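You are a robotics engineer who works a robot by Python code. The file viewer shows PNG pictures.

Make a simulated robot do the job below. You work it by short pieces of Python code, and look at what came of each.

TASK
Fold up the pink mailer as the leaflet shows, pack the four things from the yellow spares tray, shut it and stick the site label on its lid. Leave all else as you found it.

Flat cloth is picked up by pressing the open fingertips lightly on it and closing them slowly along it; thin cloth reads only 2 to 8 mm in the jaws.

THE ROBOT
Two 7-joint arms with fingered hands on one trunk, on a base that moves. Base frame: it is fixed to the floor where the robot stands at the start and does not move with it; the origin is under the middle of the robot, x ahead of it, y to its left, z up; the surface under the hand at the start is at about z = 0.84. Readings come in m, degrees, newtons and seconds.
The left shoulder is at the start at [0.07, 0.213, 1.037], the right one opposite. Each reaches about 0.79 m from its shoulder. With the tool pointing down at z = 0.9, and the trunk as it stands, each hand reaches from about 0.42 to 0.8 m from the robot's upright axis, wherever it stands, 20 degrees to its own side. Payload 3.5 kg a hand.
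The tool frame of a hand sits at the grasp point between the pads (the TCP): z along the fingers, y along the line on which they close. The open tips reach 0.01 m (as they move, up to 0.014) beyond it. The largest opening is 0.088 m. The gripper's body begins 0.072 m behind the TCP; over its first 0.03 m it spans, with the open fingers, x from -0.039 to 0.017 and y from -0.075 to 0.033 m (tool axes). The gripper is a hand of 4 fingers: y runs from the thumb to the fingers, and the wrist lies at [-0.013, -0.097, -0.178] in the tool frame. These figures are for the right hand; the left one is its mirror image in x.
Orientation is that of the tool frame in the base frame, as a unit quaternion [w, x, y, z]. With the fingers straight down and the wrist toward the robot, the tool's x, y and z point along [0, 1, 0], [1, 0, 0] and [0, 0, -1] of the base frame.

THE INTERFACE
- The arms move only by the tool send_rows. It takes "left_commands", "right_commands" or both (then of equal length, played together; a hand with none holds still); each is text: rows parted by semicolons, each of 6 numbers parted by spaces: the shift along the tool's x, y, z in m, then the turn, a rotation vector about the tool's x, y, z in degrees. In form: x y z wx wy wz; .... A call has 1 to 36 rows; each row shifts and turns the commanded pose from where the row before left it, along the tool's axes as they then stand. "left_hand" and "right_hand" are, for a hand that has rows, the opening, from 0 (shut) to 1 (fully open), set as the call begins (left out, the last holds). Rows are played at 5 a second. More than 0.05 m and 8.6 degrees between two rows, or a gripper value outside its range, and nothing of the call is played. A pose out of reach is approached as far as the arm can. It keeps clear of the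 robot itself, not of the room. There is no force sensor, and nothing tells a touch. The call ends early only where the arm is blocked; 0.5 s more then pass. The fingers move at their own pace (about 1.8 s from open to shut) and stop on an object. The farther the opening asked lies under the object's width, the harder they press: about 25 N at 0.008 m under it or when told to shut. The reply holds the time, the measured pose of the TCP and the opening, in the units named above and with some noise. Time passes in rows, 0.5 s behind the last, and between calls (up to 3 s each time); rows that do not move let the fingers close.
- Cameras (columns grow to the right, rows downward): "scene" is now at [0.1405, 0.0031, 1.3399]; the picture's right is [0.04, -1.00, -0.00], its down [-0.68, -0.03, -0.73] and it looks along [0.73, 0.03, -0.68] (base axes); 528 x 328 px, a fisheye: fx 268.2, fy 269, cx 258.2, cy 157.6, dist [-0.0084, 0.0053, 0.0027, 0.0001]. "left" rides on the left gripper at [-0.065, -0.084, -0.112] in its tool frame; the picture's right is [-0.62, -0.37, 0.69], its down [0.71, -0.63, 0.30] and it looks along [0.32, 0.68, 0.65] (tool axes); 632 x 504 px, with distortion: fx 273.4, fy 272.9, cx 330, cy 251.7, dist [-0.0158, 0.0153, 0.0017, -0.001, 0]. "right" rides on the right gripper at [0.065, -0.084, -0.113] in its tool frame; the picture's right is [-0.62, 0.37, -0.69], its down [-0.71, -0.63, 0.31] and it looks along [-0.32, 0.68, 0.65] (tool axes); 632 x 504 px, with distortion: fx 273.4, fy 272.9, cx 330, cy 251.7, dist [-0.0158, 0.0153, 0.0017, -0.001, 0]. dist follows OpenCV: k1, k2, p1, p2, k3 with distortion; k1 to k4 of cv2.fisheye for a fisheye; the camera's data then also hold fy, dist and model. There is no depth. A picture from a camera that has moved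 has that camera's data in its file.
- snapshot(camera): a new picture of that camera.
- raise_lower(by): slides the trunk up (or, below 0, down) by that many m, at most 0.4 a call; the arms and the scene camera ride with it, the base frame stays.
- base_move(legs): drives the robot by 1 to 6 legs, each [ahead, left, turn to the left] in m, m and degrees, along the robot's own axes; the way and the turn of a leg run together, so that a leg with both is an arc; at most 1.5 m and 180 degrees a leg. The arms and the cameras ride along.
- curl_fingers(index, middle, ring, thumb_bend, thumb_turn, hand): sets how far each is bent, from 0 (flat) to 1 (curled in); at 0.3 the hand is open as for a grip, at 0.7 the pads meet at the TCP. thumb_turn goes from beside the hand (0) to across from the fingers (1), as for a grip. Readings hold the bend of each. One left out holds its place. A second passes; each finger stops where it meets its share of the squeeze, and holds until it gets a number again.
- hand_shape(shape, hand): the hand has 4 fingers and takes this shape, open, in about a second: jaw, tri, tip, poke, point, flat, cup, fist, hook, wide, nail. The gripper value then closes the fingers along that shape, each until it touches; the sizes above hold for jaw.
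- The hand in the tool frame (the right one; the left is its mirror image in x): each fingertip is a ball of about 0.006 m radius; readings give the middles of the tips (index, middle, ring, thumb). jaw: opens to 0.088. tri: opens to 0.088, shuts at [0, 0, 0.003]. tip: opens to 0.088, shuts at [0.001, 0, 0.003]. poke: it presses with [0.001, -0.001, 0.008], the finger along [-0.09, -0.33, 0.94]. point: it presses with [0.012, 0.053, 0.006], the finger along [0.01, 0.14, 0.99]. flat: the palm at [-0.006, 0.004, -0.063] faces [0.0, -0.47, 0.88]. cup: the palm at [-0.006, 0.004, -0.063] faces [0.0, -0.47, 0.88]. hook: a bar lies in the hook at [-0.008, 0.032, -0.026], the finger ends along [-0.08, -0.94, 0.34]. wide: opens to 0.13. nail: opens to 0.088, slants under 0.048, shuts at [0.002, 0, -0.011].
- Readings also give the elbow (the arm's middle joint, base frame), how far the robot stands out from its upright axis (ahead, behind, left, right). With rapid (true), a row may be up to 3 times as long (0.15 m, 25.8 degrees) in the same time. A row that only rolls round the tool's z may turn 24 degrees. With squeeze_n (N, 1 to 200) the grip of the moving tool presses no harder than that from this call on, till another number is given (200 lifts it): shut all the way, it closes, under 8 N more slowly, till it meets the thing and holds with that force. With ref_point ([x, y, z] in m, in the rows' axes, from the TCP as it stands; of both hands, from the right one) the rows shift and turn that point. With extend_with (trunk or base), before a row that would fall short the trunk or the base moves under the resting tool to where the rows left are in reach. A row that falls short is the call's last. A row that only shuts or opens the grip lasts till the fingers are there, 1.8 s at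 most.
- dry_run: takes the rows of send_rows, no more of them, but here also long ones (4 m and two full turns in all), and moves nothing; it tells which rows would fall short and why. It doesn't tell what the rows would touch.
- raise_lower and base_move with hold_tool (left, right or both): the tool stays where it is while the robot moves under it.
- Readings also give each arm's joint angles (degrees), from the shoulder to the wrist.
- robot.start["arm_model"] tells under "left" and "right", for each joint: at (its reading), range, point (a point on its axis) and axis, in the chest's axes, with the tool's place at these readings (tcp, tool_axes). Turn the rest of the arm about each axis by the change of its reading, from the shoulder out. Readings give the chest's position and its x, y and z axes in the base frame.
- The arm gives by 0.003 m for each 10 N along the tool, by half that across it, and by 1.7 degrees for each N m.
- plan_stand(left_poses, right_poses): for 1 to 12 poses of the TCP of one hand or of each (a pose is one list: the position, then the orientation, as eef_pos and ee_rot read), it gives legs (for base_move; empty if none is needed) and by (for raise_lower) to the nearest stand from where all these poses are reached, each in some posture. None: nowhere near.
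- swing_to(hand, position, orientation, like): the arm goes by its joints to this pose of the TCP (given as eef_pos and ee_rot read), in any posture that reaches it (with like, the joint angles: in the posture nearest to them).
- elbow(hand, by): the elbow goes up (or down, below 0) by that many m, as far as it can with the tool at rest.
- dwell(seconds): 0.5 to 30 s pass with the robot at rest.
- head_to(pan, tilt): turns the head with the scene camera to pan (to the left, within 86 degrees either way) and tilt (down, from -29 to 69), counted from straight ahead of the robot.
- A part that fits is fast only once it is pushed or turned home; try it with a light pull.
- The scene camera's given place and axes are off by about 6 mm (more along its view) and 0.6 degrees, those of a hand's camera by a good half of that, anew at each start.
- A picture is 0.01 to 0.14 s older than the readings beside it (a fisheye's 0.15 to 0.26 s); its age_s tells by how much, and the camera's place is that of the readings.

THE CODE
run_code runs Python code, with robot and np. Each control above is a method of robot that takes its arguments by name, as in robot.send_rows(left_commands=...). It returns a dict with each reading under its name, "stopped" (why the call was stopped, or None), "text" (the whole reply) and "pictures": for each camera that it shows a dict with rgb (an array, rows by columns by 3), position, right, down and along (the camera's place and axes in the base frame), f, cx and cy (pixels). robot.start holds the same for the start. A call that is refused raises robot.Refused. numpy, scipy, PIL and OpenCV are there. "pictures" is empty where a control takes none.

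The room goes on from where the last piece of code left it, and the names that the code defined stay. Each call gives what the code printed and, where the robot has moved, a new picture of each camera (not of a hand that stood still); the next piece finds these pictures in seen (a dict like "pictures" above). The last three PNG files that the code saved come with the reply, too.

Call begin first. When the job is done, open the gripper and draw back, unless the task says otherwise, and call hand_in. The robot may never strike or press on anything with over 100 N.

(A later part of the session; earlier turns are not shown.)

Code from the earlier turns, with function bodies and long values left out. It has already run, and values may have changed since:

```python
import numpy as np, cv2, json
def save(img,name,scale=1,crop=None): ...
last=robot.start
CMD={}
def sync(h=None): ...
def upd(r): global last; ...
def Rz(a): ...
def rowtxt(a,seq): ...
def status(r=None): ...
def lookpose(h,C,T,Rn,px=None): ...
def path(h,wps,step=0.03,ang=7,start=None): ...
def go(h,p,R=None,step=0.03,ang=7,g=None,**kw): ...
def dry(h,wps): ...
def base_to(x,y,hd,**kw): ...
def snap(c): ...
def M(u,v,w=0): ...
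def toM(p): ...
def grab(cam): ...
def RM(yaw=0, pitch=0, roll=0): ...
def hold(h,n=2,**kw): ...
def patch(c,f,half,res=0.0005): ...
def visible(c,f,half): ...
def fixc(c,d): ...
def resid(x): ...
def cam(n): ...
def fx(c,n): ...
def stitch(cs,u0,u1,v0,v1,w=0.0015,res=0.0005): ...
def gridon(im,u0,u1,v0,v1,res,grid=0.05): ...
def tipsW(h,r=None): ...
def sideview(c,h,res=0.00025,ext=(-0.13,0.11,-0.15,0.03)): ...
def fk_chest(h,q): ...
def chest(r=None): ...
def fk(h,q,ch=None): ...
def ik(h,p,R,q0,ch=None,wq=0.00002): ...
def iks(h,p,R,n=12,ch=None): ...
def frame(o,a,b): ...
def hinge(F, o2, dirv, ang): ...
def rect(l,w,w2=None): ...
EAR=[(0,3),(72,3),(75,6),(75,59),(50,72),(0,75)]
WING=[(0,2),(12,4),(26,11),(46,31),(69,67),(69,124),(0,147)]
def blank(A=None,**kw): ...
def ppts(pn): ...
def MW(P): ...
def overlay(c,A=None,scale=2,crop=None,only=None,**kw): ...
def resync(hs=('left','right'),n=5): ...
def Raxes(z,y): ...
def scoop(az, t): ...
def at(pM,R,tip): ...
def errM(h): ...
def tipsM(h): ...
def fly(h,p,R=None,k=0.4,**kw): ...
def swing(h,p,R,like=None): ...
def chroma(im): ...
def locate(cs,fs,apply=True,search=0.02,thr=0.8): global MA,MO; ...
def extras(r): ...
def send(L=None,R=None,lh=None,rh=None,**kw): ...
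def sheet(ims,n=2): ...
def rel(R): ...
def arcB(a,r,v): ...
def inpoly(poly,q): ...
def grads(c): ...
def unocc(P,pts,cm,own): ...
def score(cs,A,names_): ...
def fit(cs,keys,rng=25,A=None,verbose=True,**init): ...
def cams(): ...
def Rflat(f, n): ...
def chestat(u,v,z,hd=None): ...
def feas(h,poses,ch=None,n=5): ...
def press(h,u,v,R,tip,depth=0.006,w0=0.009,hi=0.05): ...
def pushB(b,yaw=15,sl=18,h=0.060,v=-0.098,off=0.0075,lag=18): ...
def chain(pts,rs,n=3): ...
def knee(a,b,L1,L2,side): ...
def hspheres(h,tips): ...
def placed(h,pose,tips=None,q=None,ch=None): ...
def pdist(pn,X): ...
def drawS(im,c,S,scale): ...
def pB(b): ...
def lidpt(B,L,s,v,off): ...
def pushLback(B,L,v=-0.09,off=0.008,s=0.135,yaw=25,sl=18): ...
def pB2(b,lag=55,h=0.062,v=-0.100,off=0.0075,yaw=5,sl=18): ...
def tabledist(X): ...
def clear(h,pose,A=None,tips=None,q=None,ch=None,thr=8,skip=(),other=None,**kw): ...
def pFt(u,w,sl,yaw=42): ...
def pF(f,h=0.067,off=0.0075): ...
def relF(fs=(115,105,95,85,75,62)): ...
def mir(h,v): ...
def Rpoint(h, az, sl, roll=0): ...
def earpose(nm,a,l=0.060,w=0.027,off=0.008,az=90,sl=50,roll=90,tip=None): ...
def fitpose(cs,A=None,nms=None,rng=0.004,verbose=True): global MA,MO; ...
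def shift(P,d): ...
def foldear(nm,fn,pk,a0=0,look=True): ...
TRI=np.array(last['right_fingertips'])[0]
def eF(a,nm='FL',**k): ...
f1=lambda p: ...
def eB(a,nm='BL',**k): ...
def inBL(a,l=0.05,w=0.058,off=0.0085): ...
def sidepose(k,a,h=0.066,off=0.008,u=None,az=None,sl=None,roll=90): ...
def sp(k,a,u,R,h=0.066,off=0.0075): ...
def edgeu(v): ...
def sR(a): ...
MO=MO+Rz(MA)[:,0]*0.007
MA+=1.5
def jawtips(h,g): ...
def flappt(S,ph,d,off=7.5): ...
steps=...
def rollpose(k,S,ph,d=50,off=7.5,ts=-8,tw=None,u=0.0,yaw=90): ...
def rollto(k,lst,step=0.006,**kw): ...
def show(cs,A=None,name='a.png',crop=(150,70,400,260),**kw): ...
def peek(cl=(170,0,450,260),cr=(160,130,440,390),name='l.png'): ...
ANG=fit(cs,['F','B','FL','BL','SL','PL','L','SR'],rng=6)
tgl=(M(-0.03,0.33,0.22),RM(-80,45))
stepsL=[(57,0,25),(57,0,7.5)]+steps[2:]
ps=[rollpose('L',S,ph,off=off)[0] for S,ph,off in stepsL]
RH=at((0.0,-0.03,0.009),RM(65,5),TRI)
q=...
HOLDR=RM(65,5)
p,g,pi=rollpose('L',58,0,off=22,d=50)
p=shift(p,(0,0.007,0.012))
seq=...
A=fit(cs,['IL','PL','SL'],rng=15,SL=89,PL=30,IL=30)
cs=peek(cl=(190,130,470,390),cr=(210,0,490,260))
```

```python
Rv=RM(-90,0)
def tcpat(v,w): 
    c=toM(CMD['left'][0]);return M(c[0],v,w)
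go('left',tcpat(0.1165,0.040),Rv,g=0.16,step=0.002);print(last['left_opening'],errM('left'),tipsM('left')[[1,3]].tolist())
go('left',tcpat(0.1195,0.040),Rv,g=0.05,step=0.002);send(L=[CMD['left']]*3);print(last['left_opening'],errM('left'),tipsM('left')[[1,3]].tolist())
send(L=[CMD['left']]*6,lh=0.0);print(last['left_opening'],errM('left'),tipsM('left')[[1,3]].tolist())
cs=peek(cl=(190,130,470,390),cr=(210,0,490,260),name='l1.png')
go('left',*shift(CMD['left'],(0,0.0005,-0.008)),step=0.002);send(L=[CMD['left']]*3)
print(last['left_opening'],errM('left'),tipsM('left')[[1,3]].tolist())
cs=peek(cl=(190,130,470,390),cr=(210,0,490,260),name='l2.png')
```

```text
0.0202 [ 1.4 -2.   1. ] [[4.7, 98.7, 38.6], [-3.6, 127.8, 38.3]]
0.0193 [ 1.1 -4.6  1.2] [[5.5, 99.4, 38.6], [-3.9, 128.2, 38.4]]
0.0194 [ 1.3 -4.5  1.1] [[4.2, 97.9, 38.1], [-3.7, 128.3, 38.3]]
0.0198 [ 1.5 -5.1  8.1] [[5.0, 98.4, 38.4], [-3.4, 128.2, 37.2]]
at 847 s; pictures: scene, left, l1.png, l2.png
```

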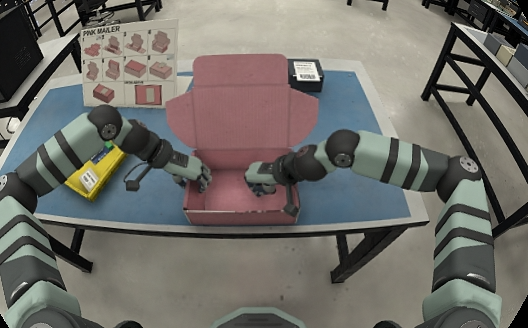

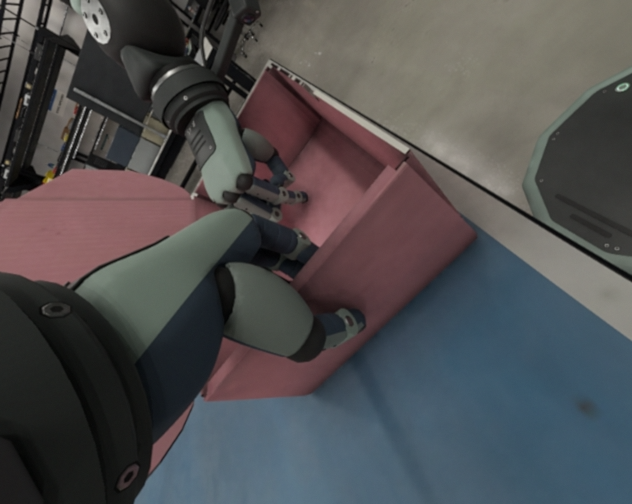

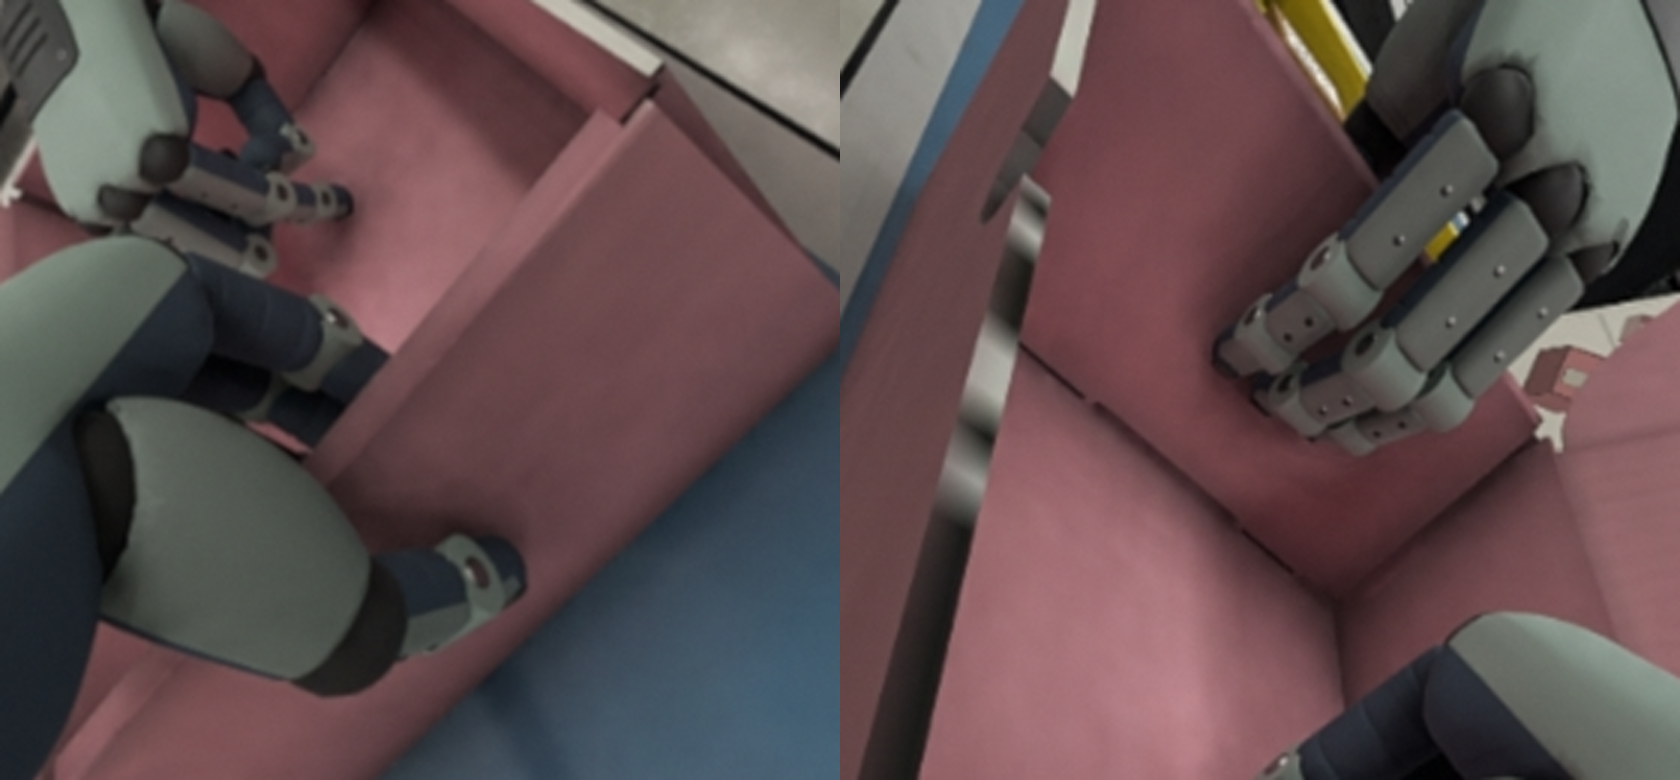

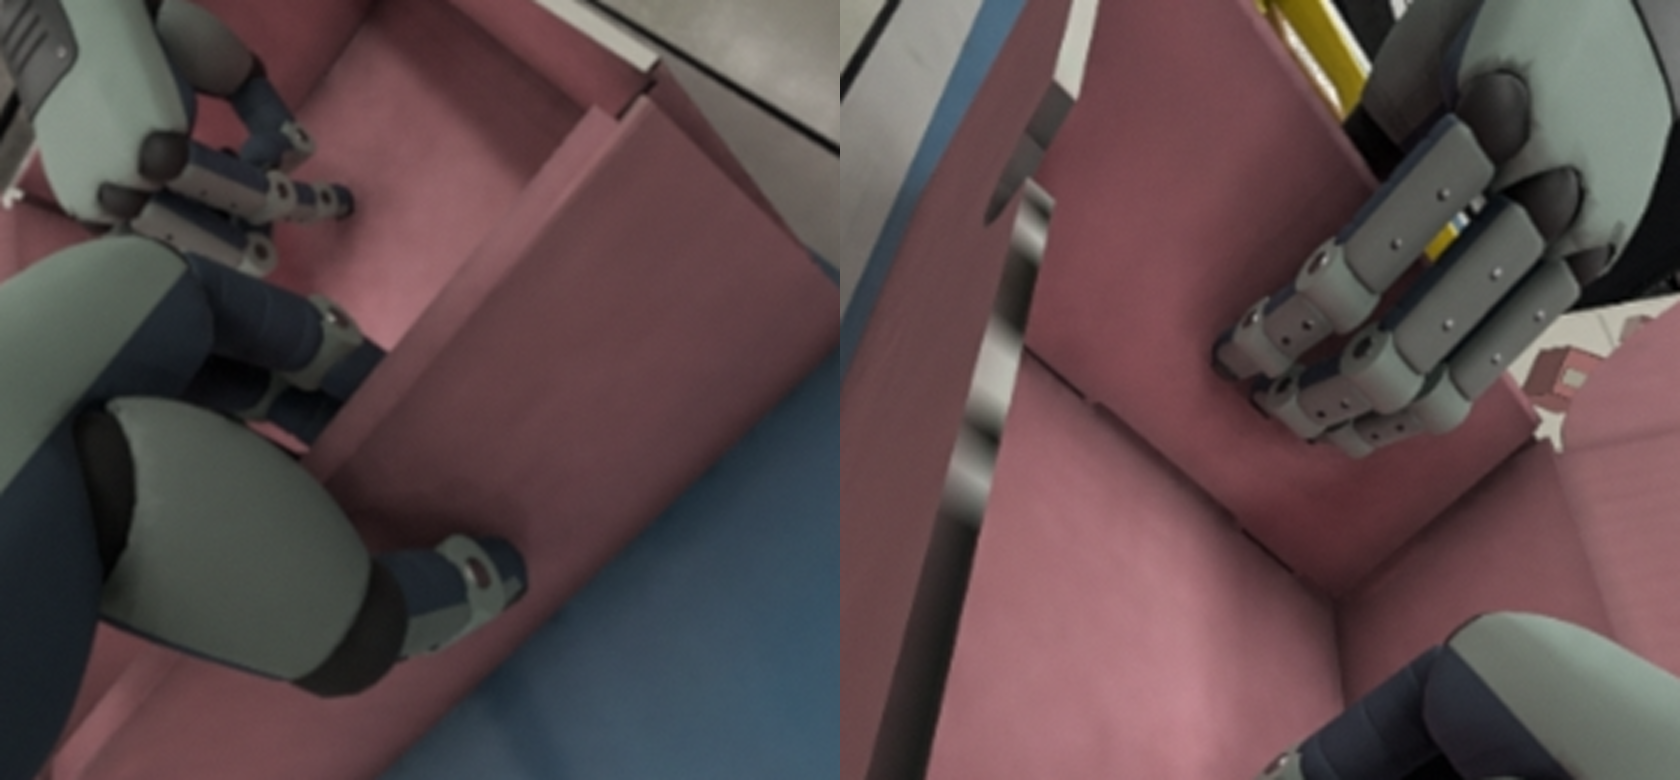

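```python
go('left',*shift(CMD['left'],(0,-0.004,0.009)),step=0.003);send(L=[CMD['left']]*2)
print(last['left_opening'],errM('left'),tipsM('left')[[1,3]].tolist())
c=toM(CMD['left'][0])
go('left',M(c[0],c[1]+0.001,c[2]+0.001),RM(-90,6),ang=2);send(L=[CMD['left']]*3)
print(last['left_opening'],errM('left'),tipsM('left')[[1,3]].tolist(),errM('right'))
cs=peek(cl=(190,130,470,390),cr=(210,0,490,260),name='l2.png')
```

```text
0.0181 [ 1.7  0.  -1.2] [[5.3, 101.8, 37.7], [-3.4, 129.3, 37.1]]
0.0149 [ 1.8  1.4 -2. ] [[4.1, 107.7, 38.9], [-3.8, 128.3, 37.9]] [0.6 0.8 1.8]
at 851 s; pictures: scene, left, l2.png
```

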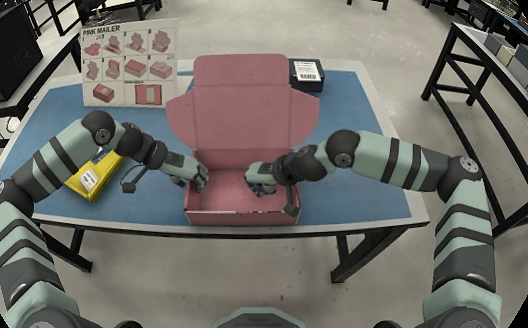

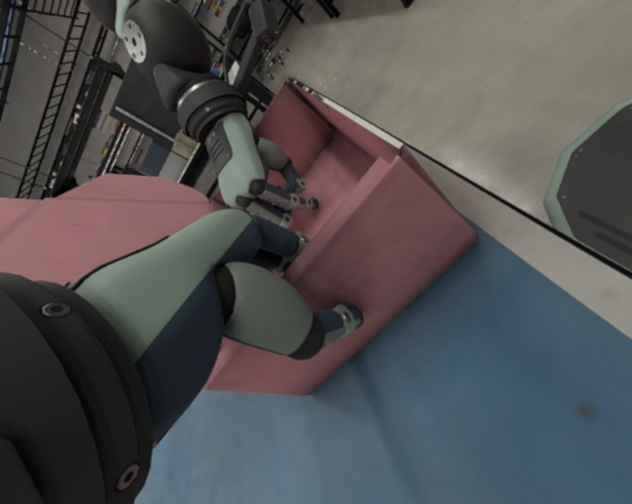

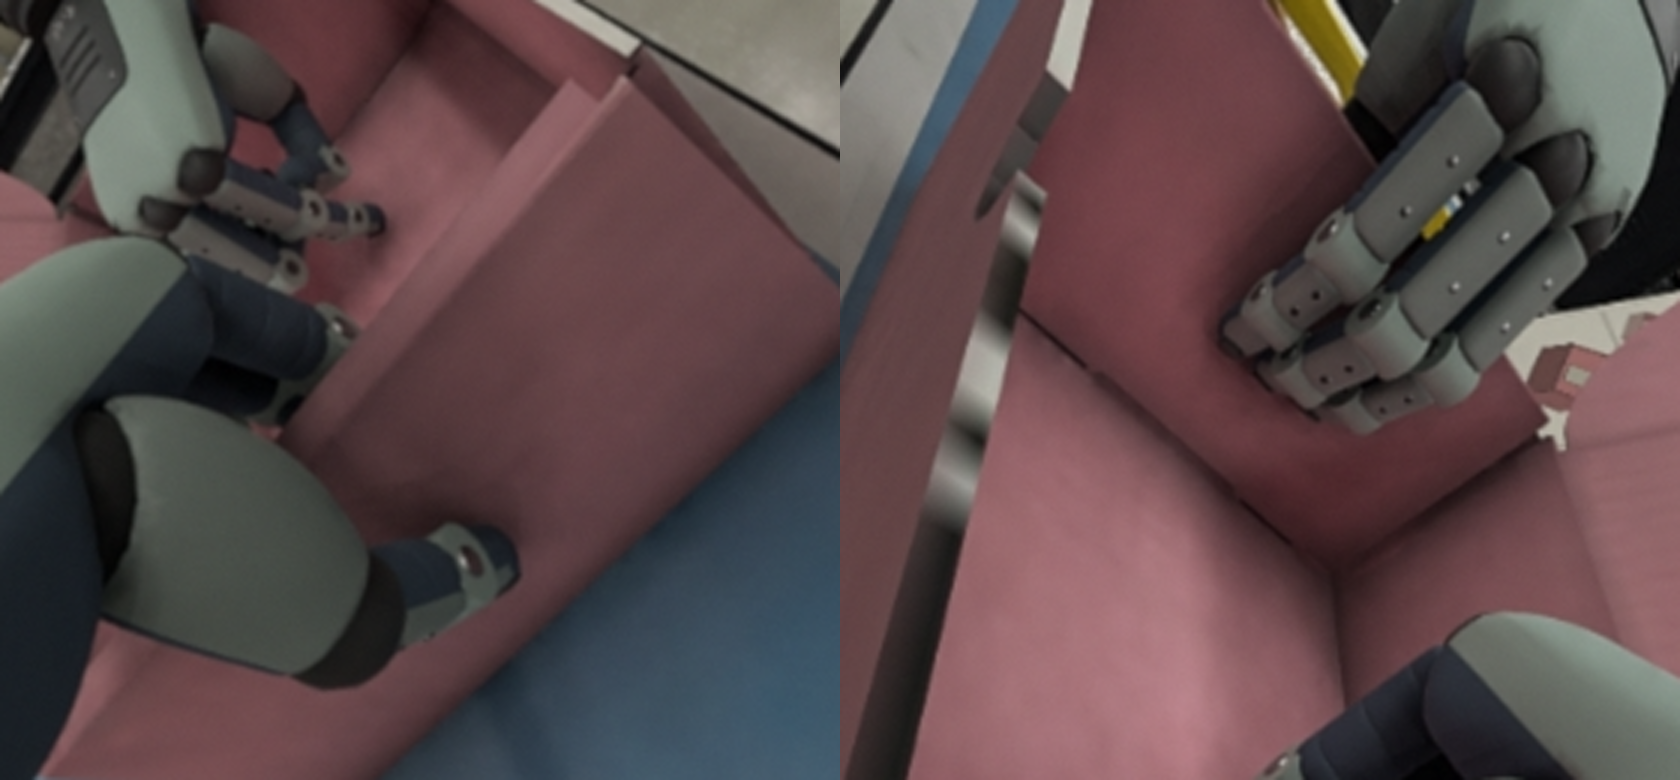

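```python
go('left',*shift(CMD['left'],(0,0.002,0.0)),g=0.0);send(L=[CMD['left']]*4)
print(last['left_opening'],errM('left'),tipsM('left')[[1,3]].tolist(),errM('right'))
cs=peek(cl=(190,130,470,390),cr=(210,0,490,260),name='l1.png')
c=toM(CMD['left'][0])
go('left',M(c[0],c[1]+0.001,c[2]-0.009),RM(-90,2),ang=2,step=0.002);send(L=[CMD['left']]*3)
print(last['left_opening'],errM('left'),tipsM('left')[[1,3]].tolist(),errM('right'))
cs=peek(cl=(190,130,470,390),cr=(210,0,490,260),name='l2.png')
```

```text
0.0079 [ 1.2  1.2 -3.1] [[6.7, 111.7, 38.3], [-4.1, 127.5, 36.3]] [0.4 0.  1.9]
0.0094 [ 2.7 -1.   5.3] [[4.4, 110.1, 38.4], [-3.5, 126.5, 37.1]] [ 0.2 -1.3  3.8]
at 855 s; pictures: scene, left, l1.png, l2.png
```

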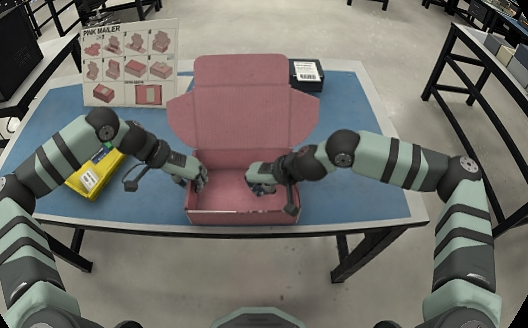

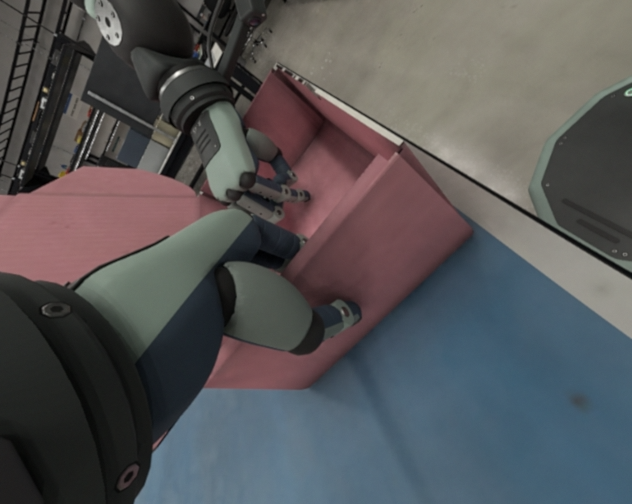

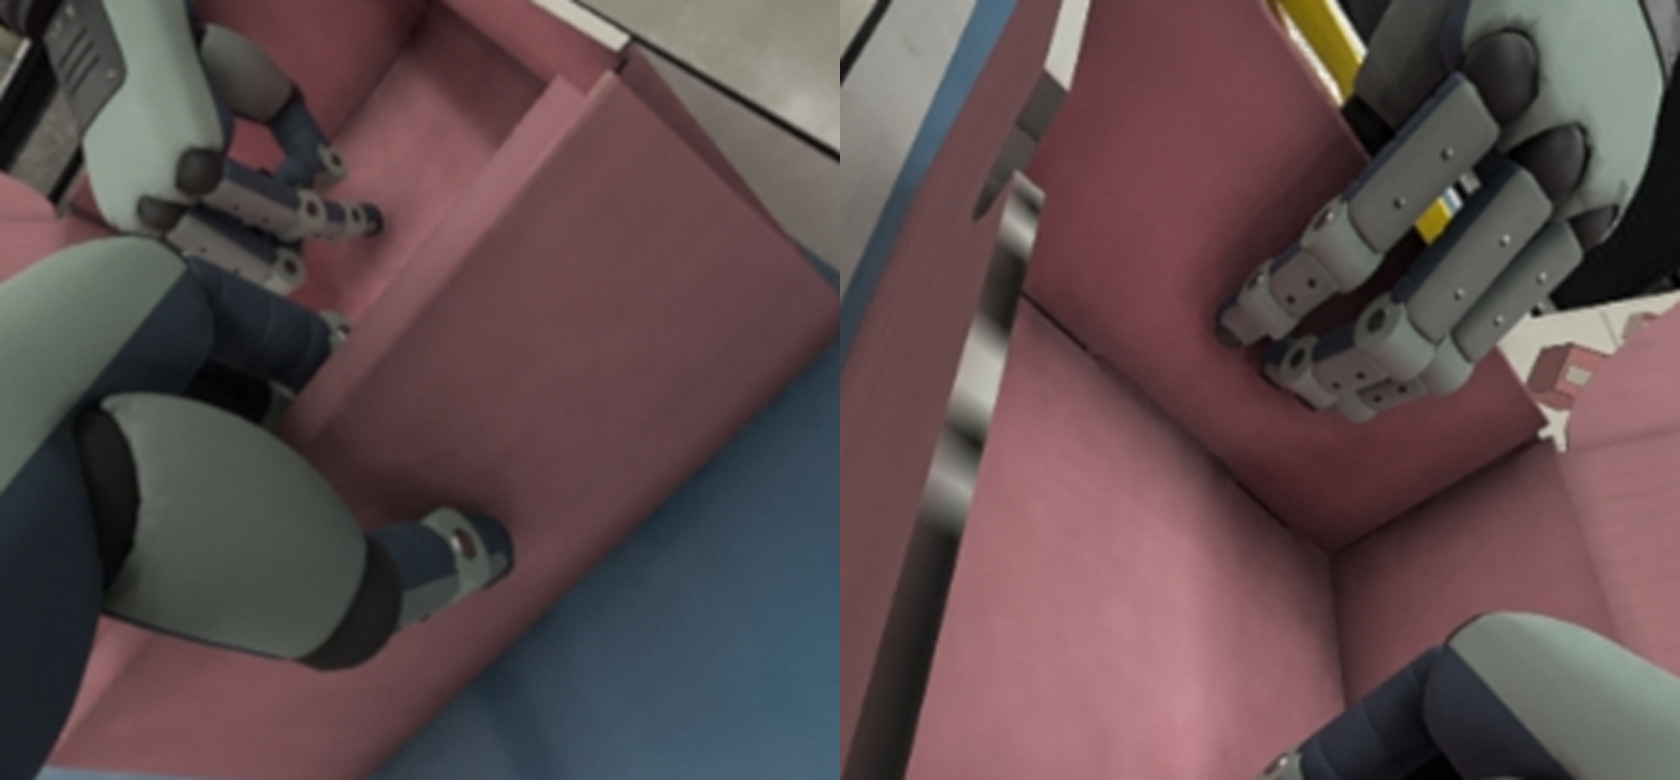

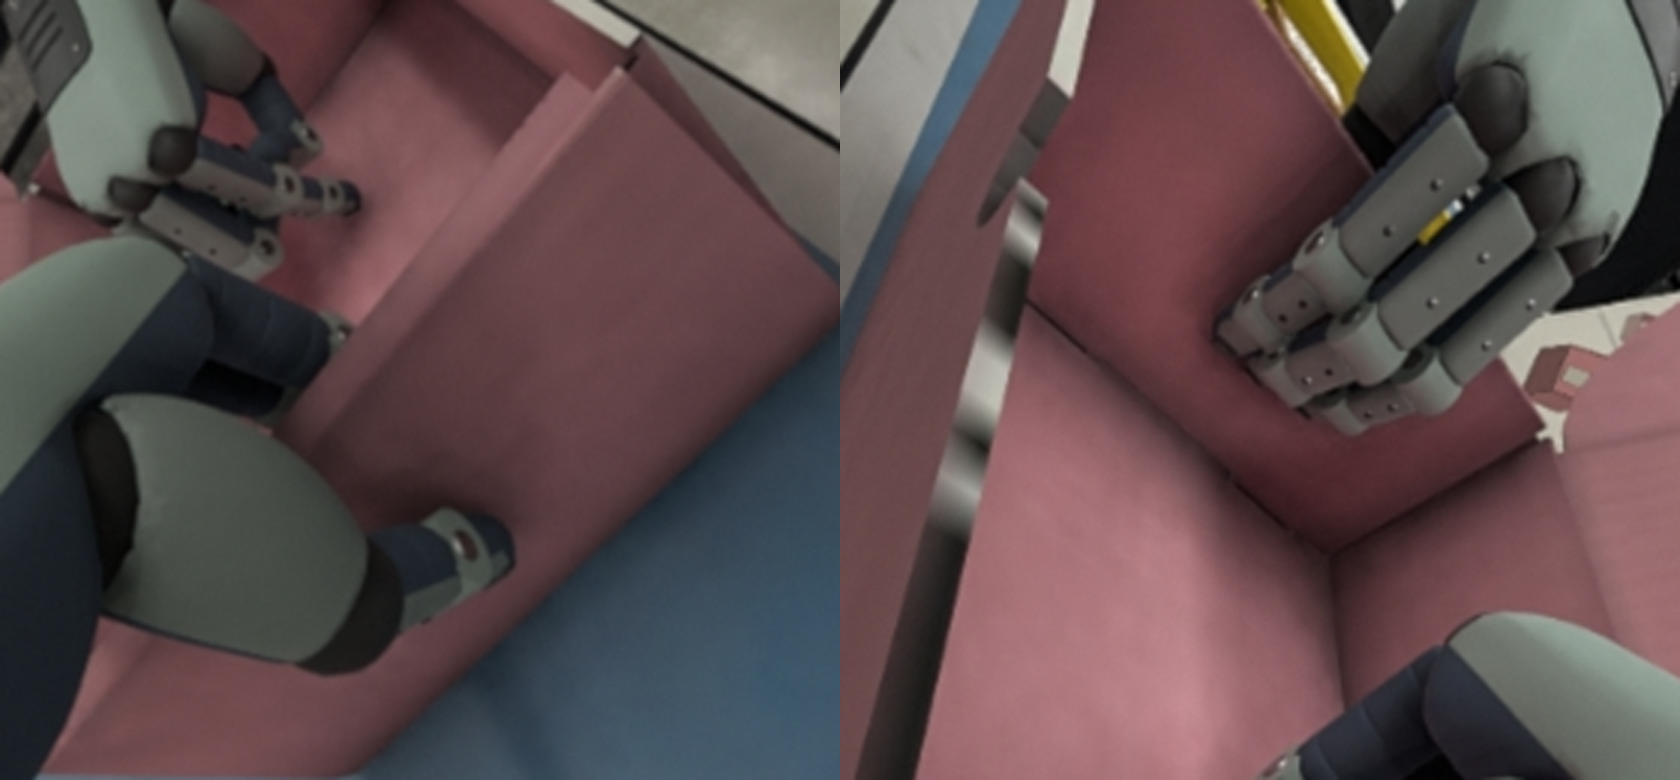

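```python
go('left',*shift(CMD['left'],(0,-0.001,0.004)),step=0.003)
send(L=[CMD['left']]*4,lh=0.3)
print(last['left_opening'],errM('left'),tipsM('left').tolist())
send(L=[CMD['left']]*3,lh=0.5)
cs=peek(cl=(190,130,470,390),cr=(210,0,490,260),name='l2.png')
```

```text
0.0259 [ 0.3  1.  -0.7] [[-10.7, 101.4, 33.4], [4.9, 101.4, 33.5], [18.9, 101.1, 37.1], [-4.6, 140.0, 33.0]]
at 861 s; pictures: scene, left, l2.png
```

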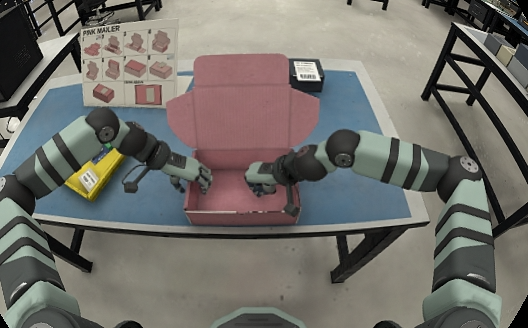

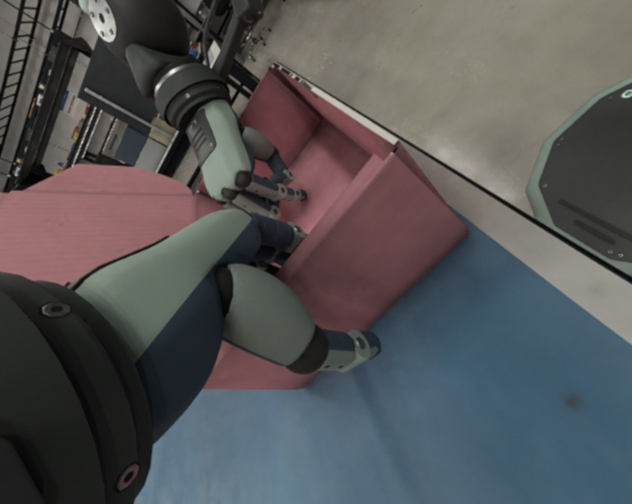

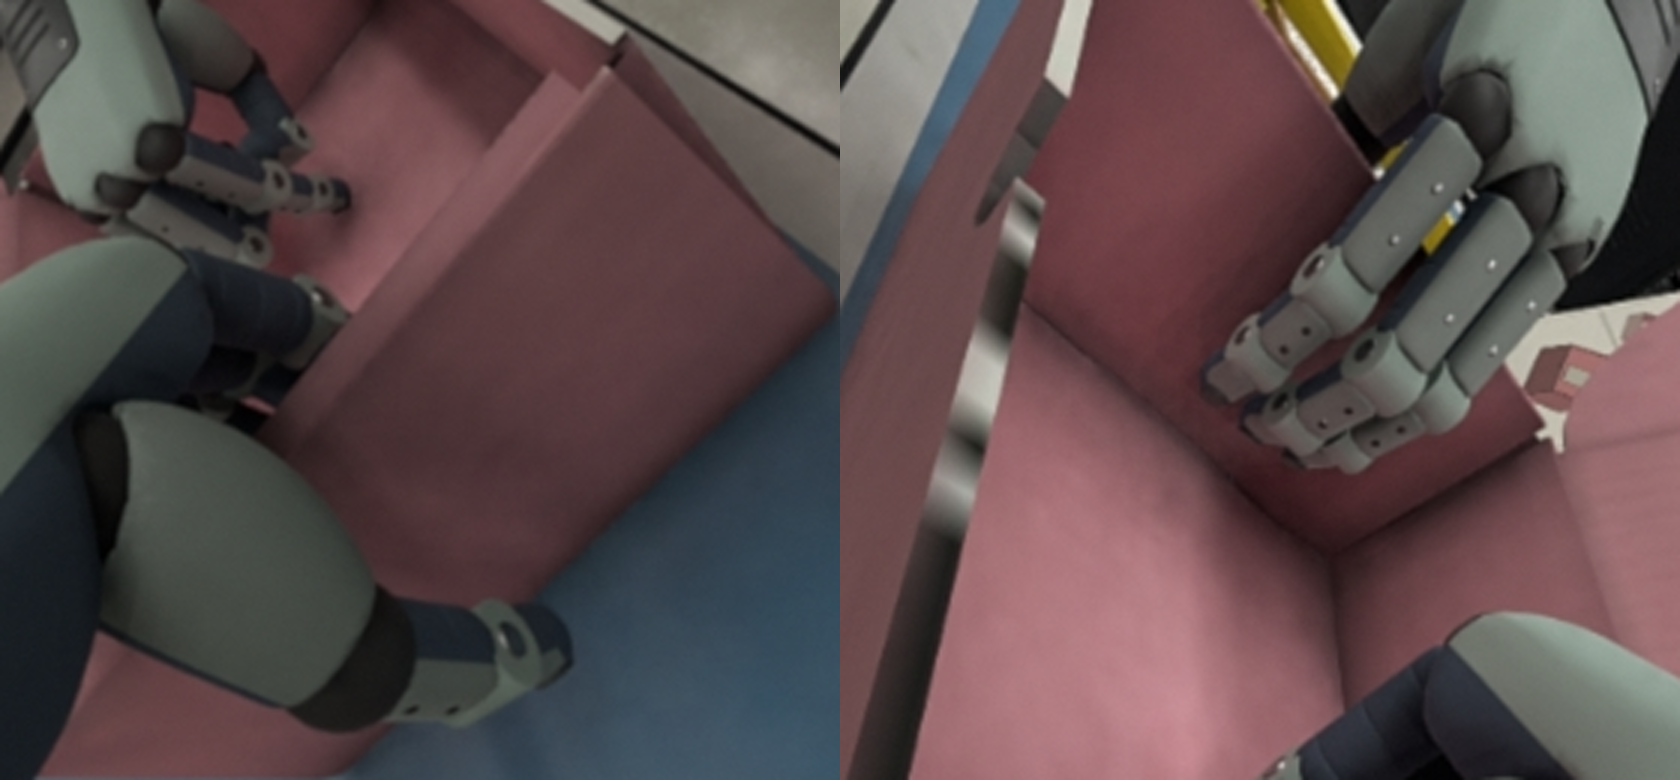

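```python
ANG.update(SL=90,PL=90,IL=90,FL=90,BL=90)
fly('left',*shift(CMD['left'],(0,0,0.10)),step=0.02)
fly('left',*shift(CMD['left'],(-0.03,0.06,0.05)))
go('right',*shift(CMD['right'],(0,0,0.02)),step=0.01)
fly('right',*shift(CMD['right'],(0,0,0.15)))
fly('right',*shift(CMD['right'],(-0.08,-0.17,0.02)))
cs=cams()
fitpose(cs,rng=0.005);ANG=fit(cs,['F','B','L','SR','SL'],rng=5)
show(cs,None,'b.png',crop=(120,50,370,240));status()
print(WING,EAR)
save(cs[0]['rgb'],'s.png',4,(120,50,370,240))
```

```text
pose d [ 0.  -1.2] -0.13
{'F': 88.5, 'B': 84.5, 'L': -22.5, 'SR': 90.5, 'SL': 89.5}
left pos [0.5636 0.2379 1.0263] err [-0.0007 -0.0001 -0.0006] angerr 0.1 open 0.0412 jaw q [115.0, 62.0, 85.4, 104.8, 70.5, -41.5, -121.8]
right pos [ 0.4099 -0.1121  1.0361] err [ 0.0012  0.0005 -0.0004] angerr 0.0 open 0.0002 poke q [107.1, 69.8, 101.8, 128.8, 63.2, -22.2, -81.9]
t 867.4 base [0.0912, 0.1706, -18.8] chest [0.0966, 0.1706, 1.1332] stopped None
[(0, 2), (12, 4), (26, 11), (46, 31), (69, 67), (69, 124), (0, 147)] [(0, 3), (72, 3), (75, 6), (75, 59), (50, 72), (0, 75)]
at 867 s; pictures: scene, right, left, b.png, s.png
```

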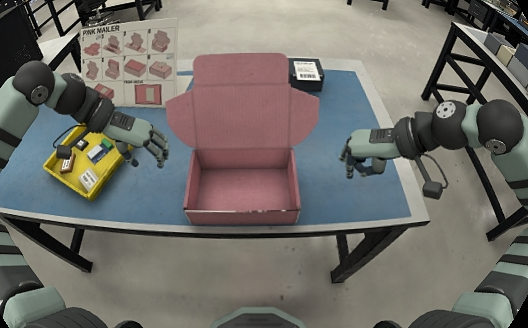

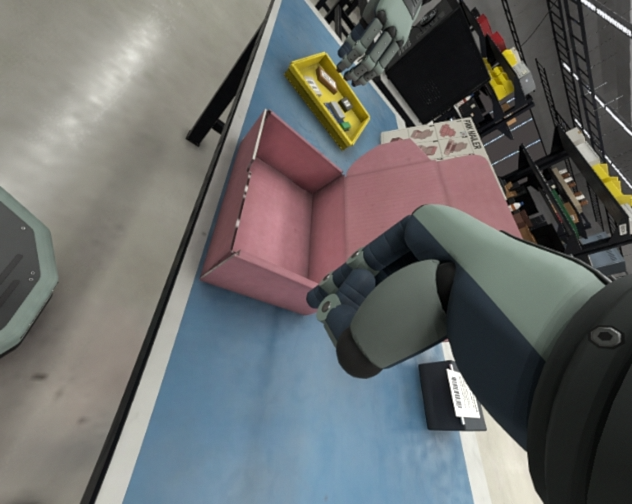

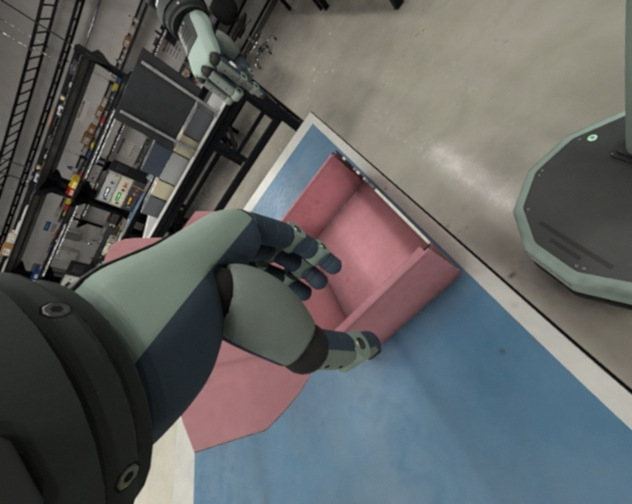

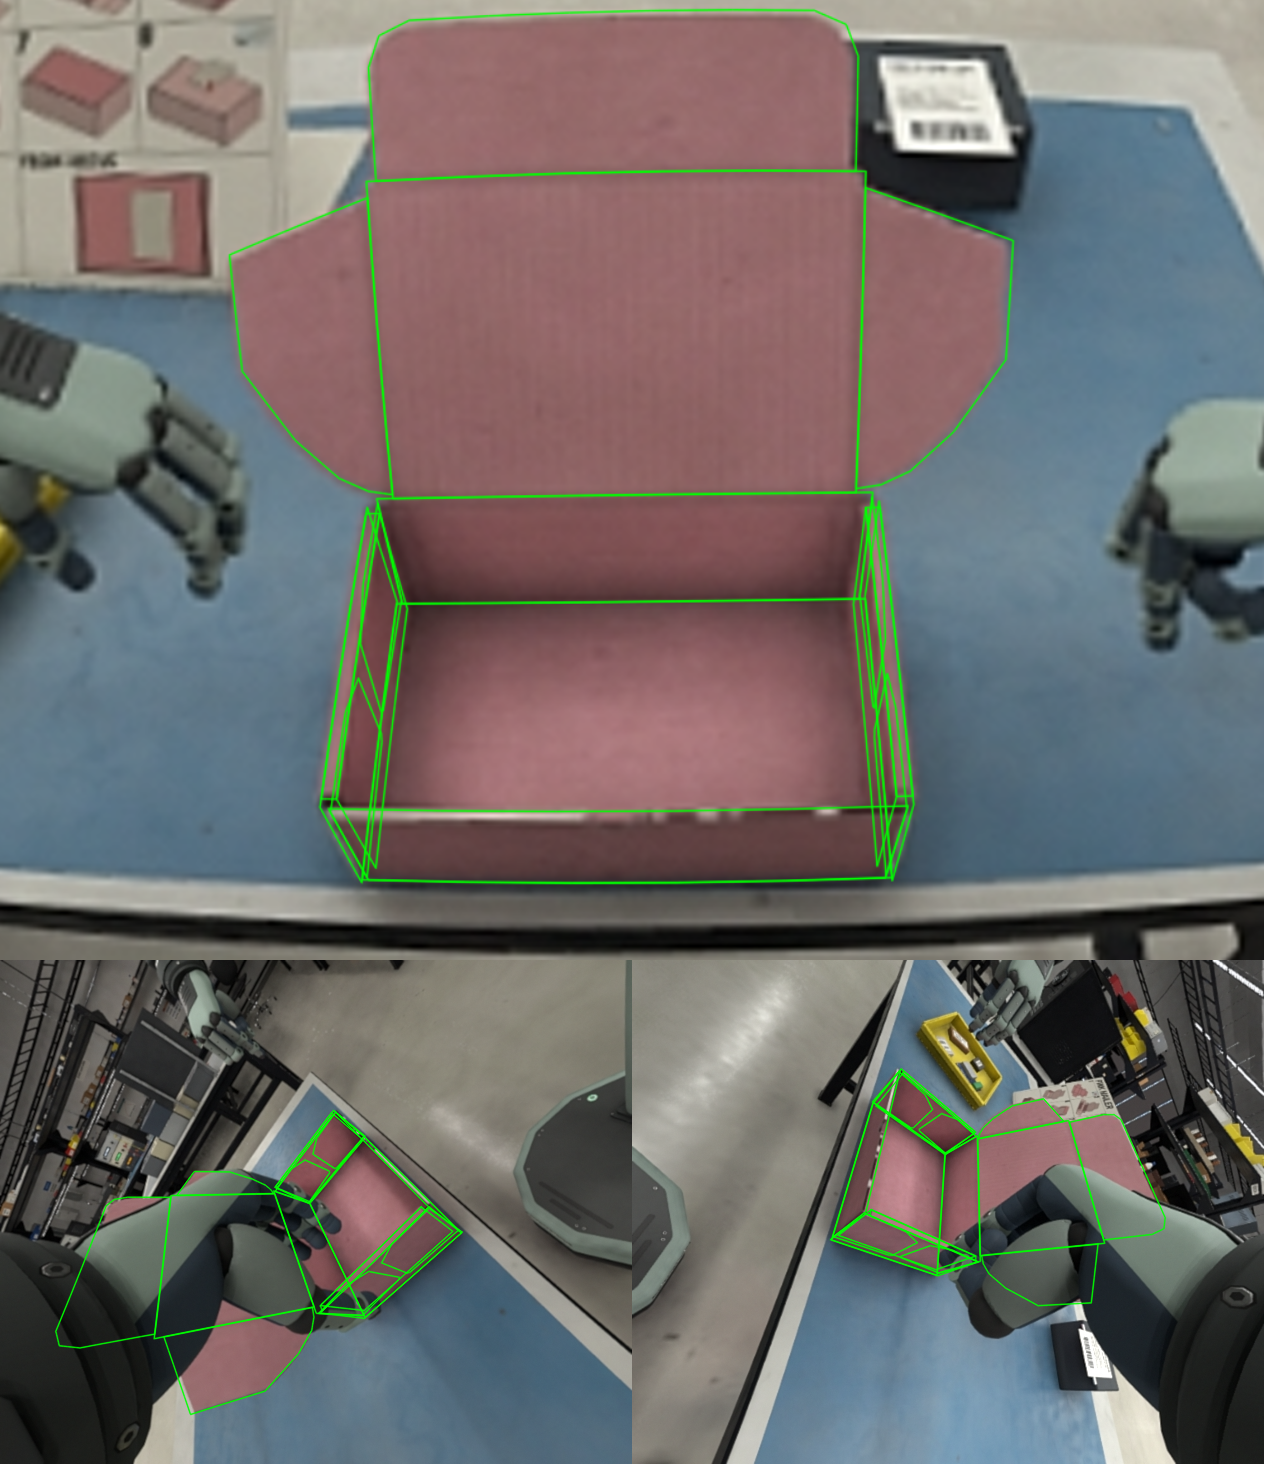

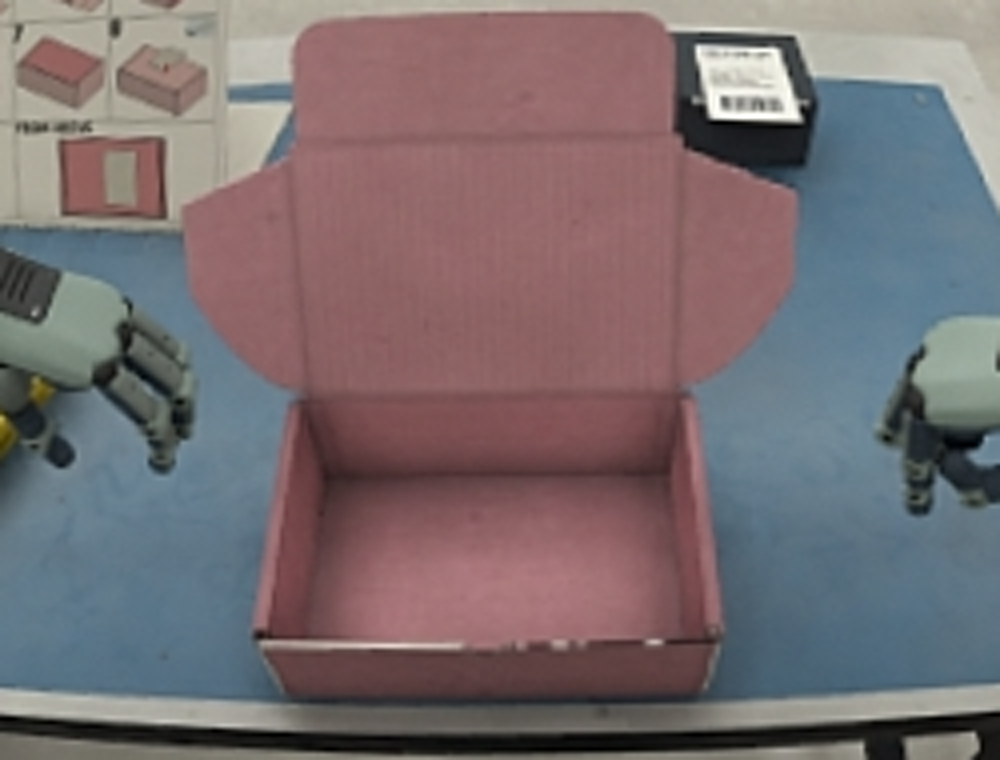

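```python
fly('right',*shift(CMD['right'],(-0.06,-0.14,0.02)))
fly('left',M(-0.02,0.16,0.21),RM(-40,0),step=0.03)
b=M(-0.47,0.21,0);base_to(b[0],b[1],MA)
upd(robot.dwell(seconds=1.5));sync()
cs=cams();MO0=MO.copy()
fitpose(cs,rng=0.006);fitpose(cs,rng=0.002);status()
```

```text
pose d [ 0.5 -0.5] -0.32
pose d [0. 0.] 0.11
left pos [0.6431 0.4506 1.0488] err [0. 0. 0.] angerr 0.0 open 0.0412 jaw q [117.5, 63.2, 92.5, 122.7, 71.1, -10.2, -62.4]
right pos [0.3833 0.0062 1.0541] err [0. 0. 0.] angerr 0.0 open 0.0002 poke q [115.4, 92.1, 103.0, 122.9, 81.9, -40.8, -108.7]
t 875.5 base [0.1637, 0.4014, -17.9] chest [0.1651, 0.4013, 1.1351] stopped None
at 876 s; pictures: scene, right, left
```

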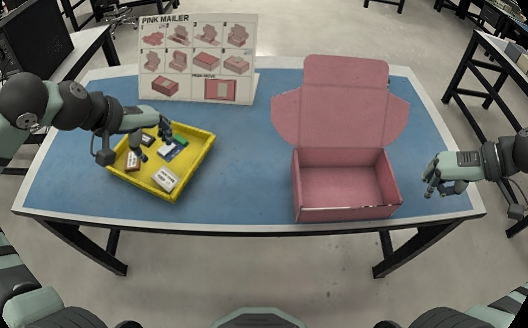

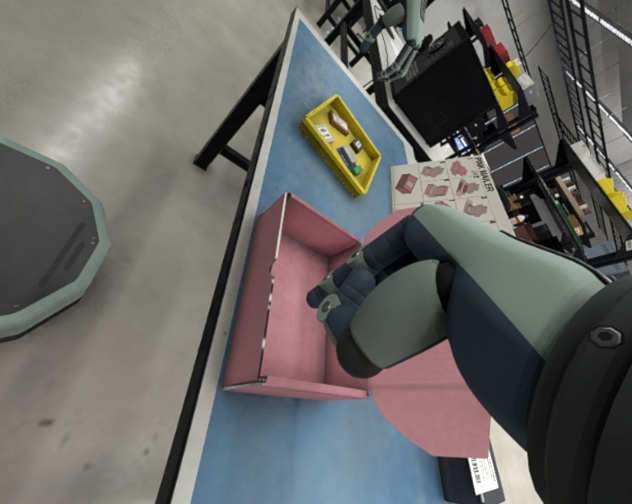

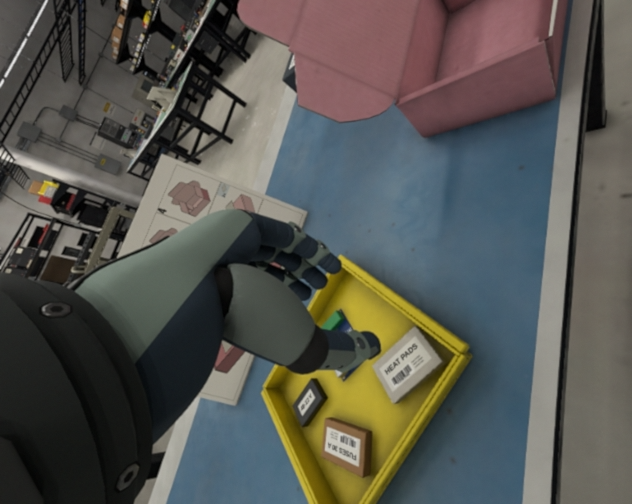

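```python
TC=M(0.10,0.49,0.01)
cand=[]
for C,Rn,px in [(M(0.02,0.46,0.25),RM(0,-10),(430,330)),(M(0.10,0.58,0.25),RM(-20,-10),(430,330)),(M(0.06,0.36,0.26),RM(0,-10),(430,330))]:
    p,R=lookpose('left',C,TC,Rn,px);cand.append((p,R))
    print((toM(p)*1000).round(),(Rz(MA).T@R).round(2).tolist(),clear('left',(p,R),thr=40));dry('left',[(p,R)])
```

```text
[103. 501. 127.] [[0.08, 1.0, -0.04], [0.99, -0.08, -0.14], [-0.14, -0.03, -0.99]] 
every row is in reach
[146. 537. 109.] [[0.35, 0.84, -0.42], [0.74, -0.52, -0.42], [-0.57, -0.16, -0.81]] ring/tray:47
left hand would fall short: row 1 (row 1: the arm is stretched; short by 0.012 m and 2.0 degrees; no clear posture reaches the last pose from here; it does with the base 0.1 m ahead and 0.0 to the left; it does with the tool turned by [1.0, -14.0, 4.0] degrees about the base axes; with extend_with the robot looks for a place from which the rows are in reach)
[118. 449. 149.] [[-0.04, 0.98, -0.2], [0.98, 0.08, 0.18], [0.19, -0.19, -0.96]] 
every row is in reach
at 876 s; pictures: scene
```

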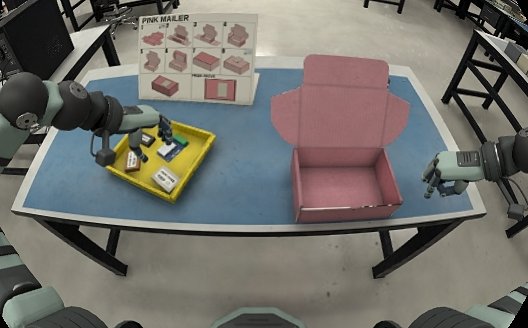

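```python
TP_=[]
views=[lookpose('left',M(0.05,0.45,0.24),TC,RM(10,-10),(470,300)),lookpose('left',M(0.07,0.34,0.22),TC,RM(20,-10),(470,260)),lookpose('left',M(-0.04,0.52,0.20),TC,RM(20,0),(460,200))]
for p,R in views:
    print((toM(p)*1000).round(),clear('left',(p,R),thr=40));r=dry('left',[(p,R)])
```

```text
[109. 527. 120.] 
every row is in reach
[ 84. 475. 147.] 
every row is in reach
[ 31. 578.  76.] middle/tray:26 ring/tray:26 index/tray:28 thumb/tray:33
every row is in reach
at 876 s; pictures: scene
```

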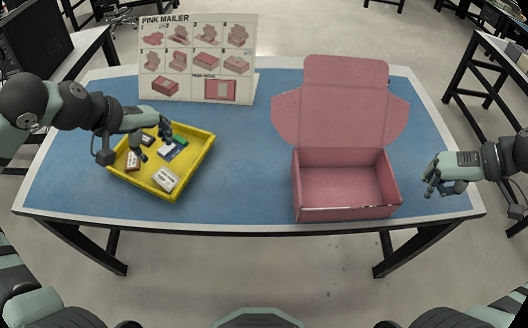

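```python
TV=[]
for i,(p,R) in enumerate([views[1],views[0],shift(views[2],(0,0,0.02))]):
    fly('left',p,R,g=0.0,step=0.035);send(L=[CMD['left']]*2)
    TV.append(cam('left'))
for i,c in enumerate(TV): save(c['rgb'],'t%d.png'%i,3,(300,60,632,504))
```

```text
at 883 s; pictures: scene, left, t0.png, t1.png, t2.png
```

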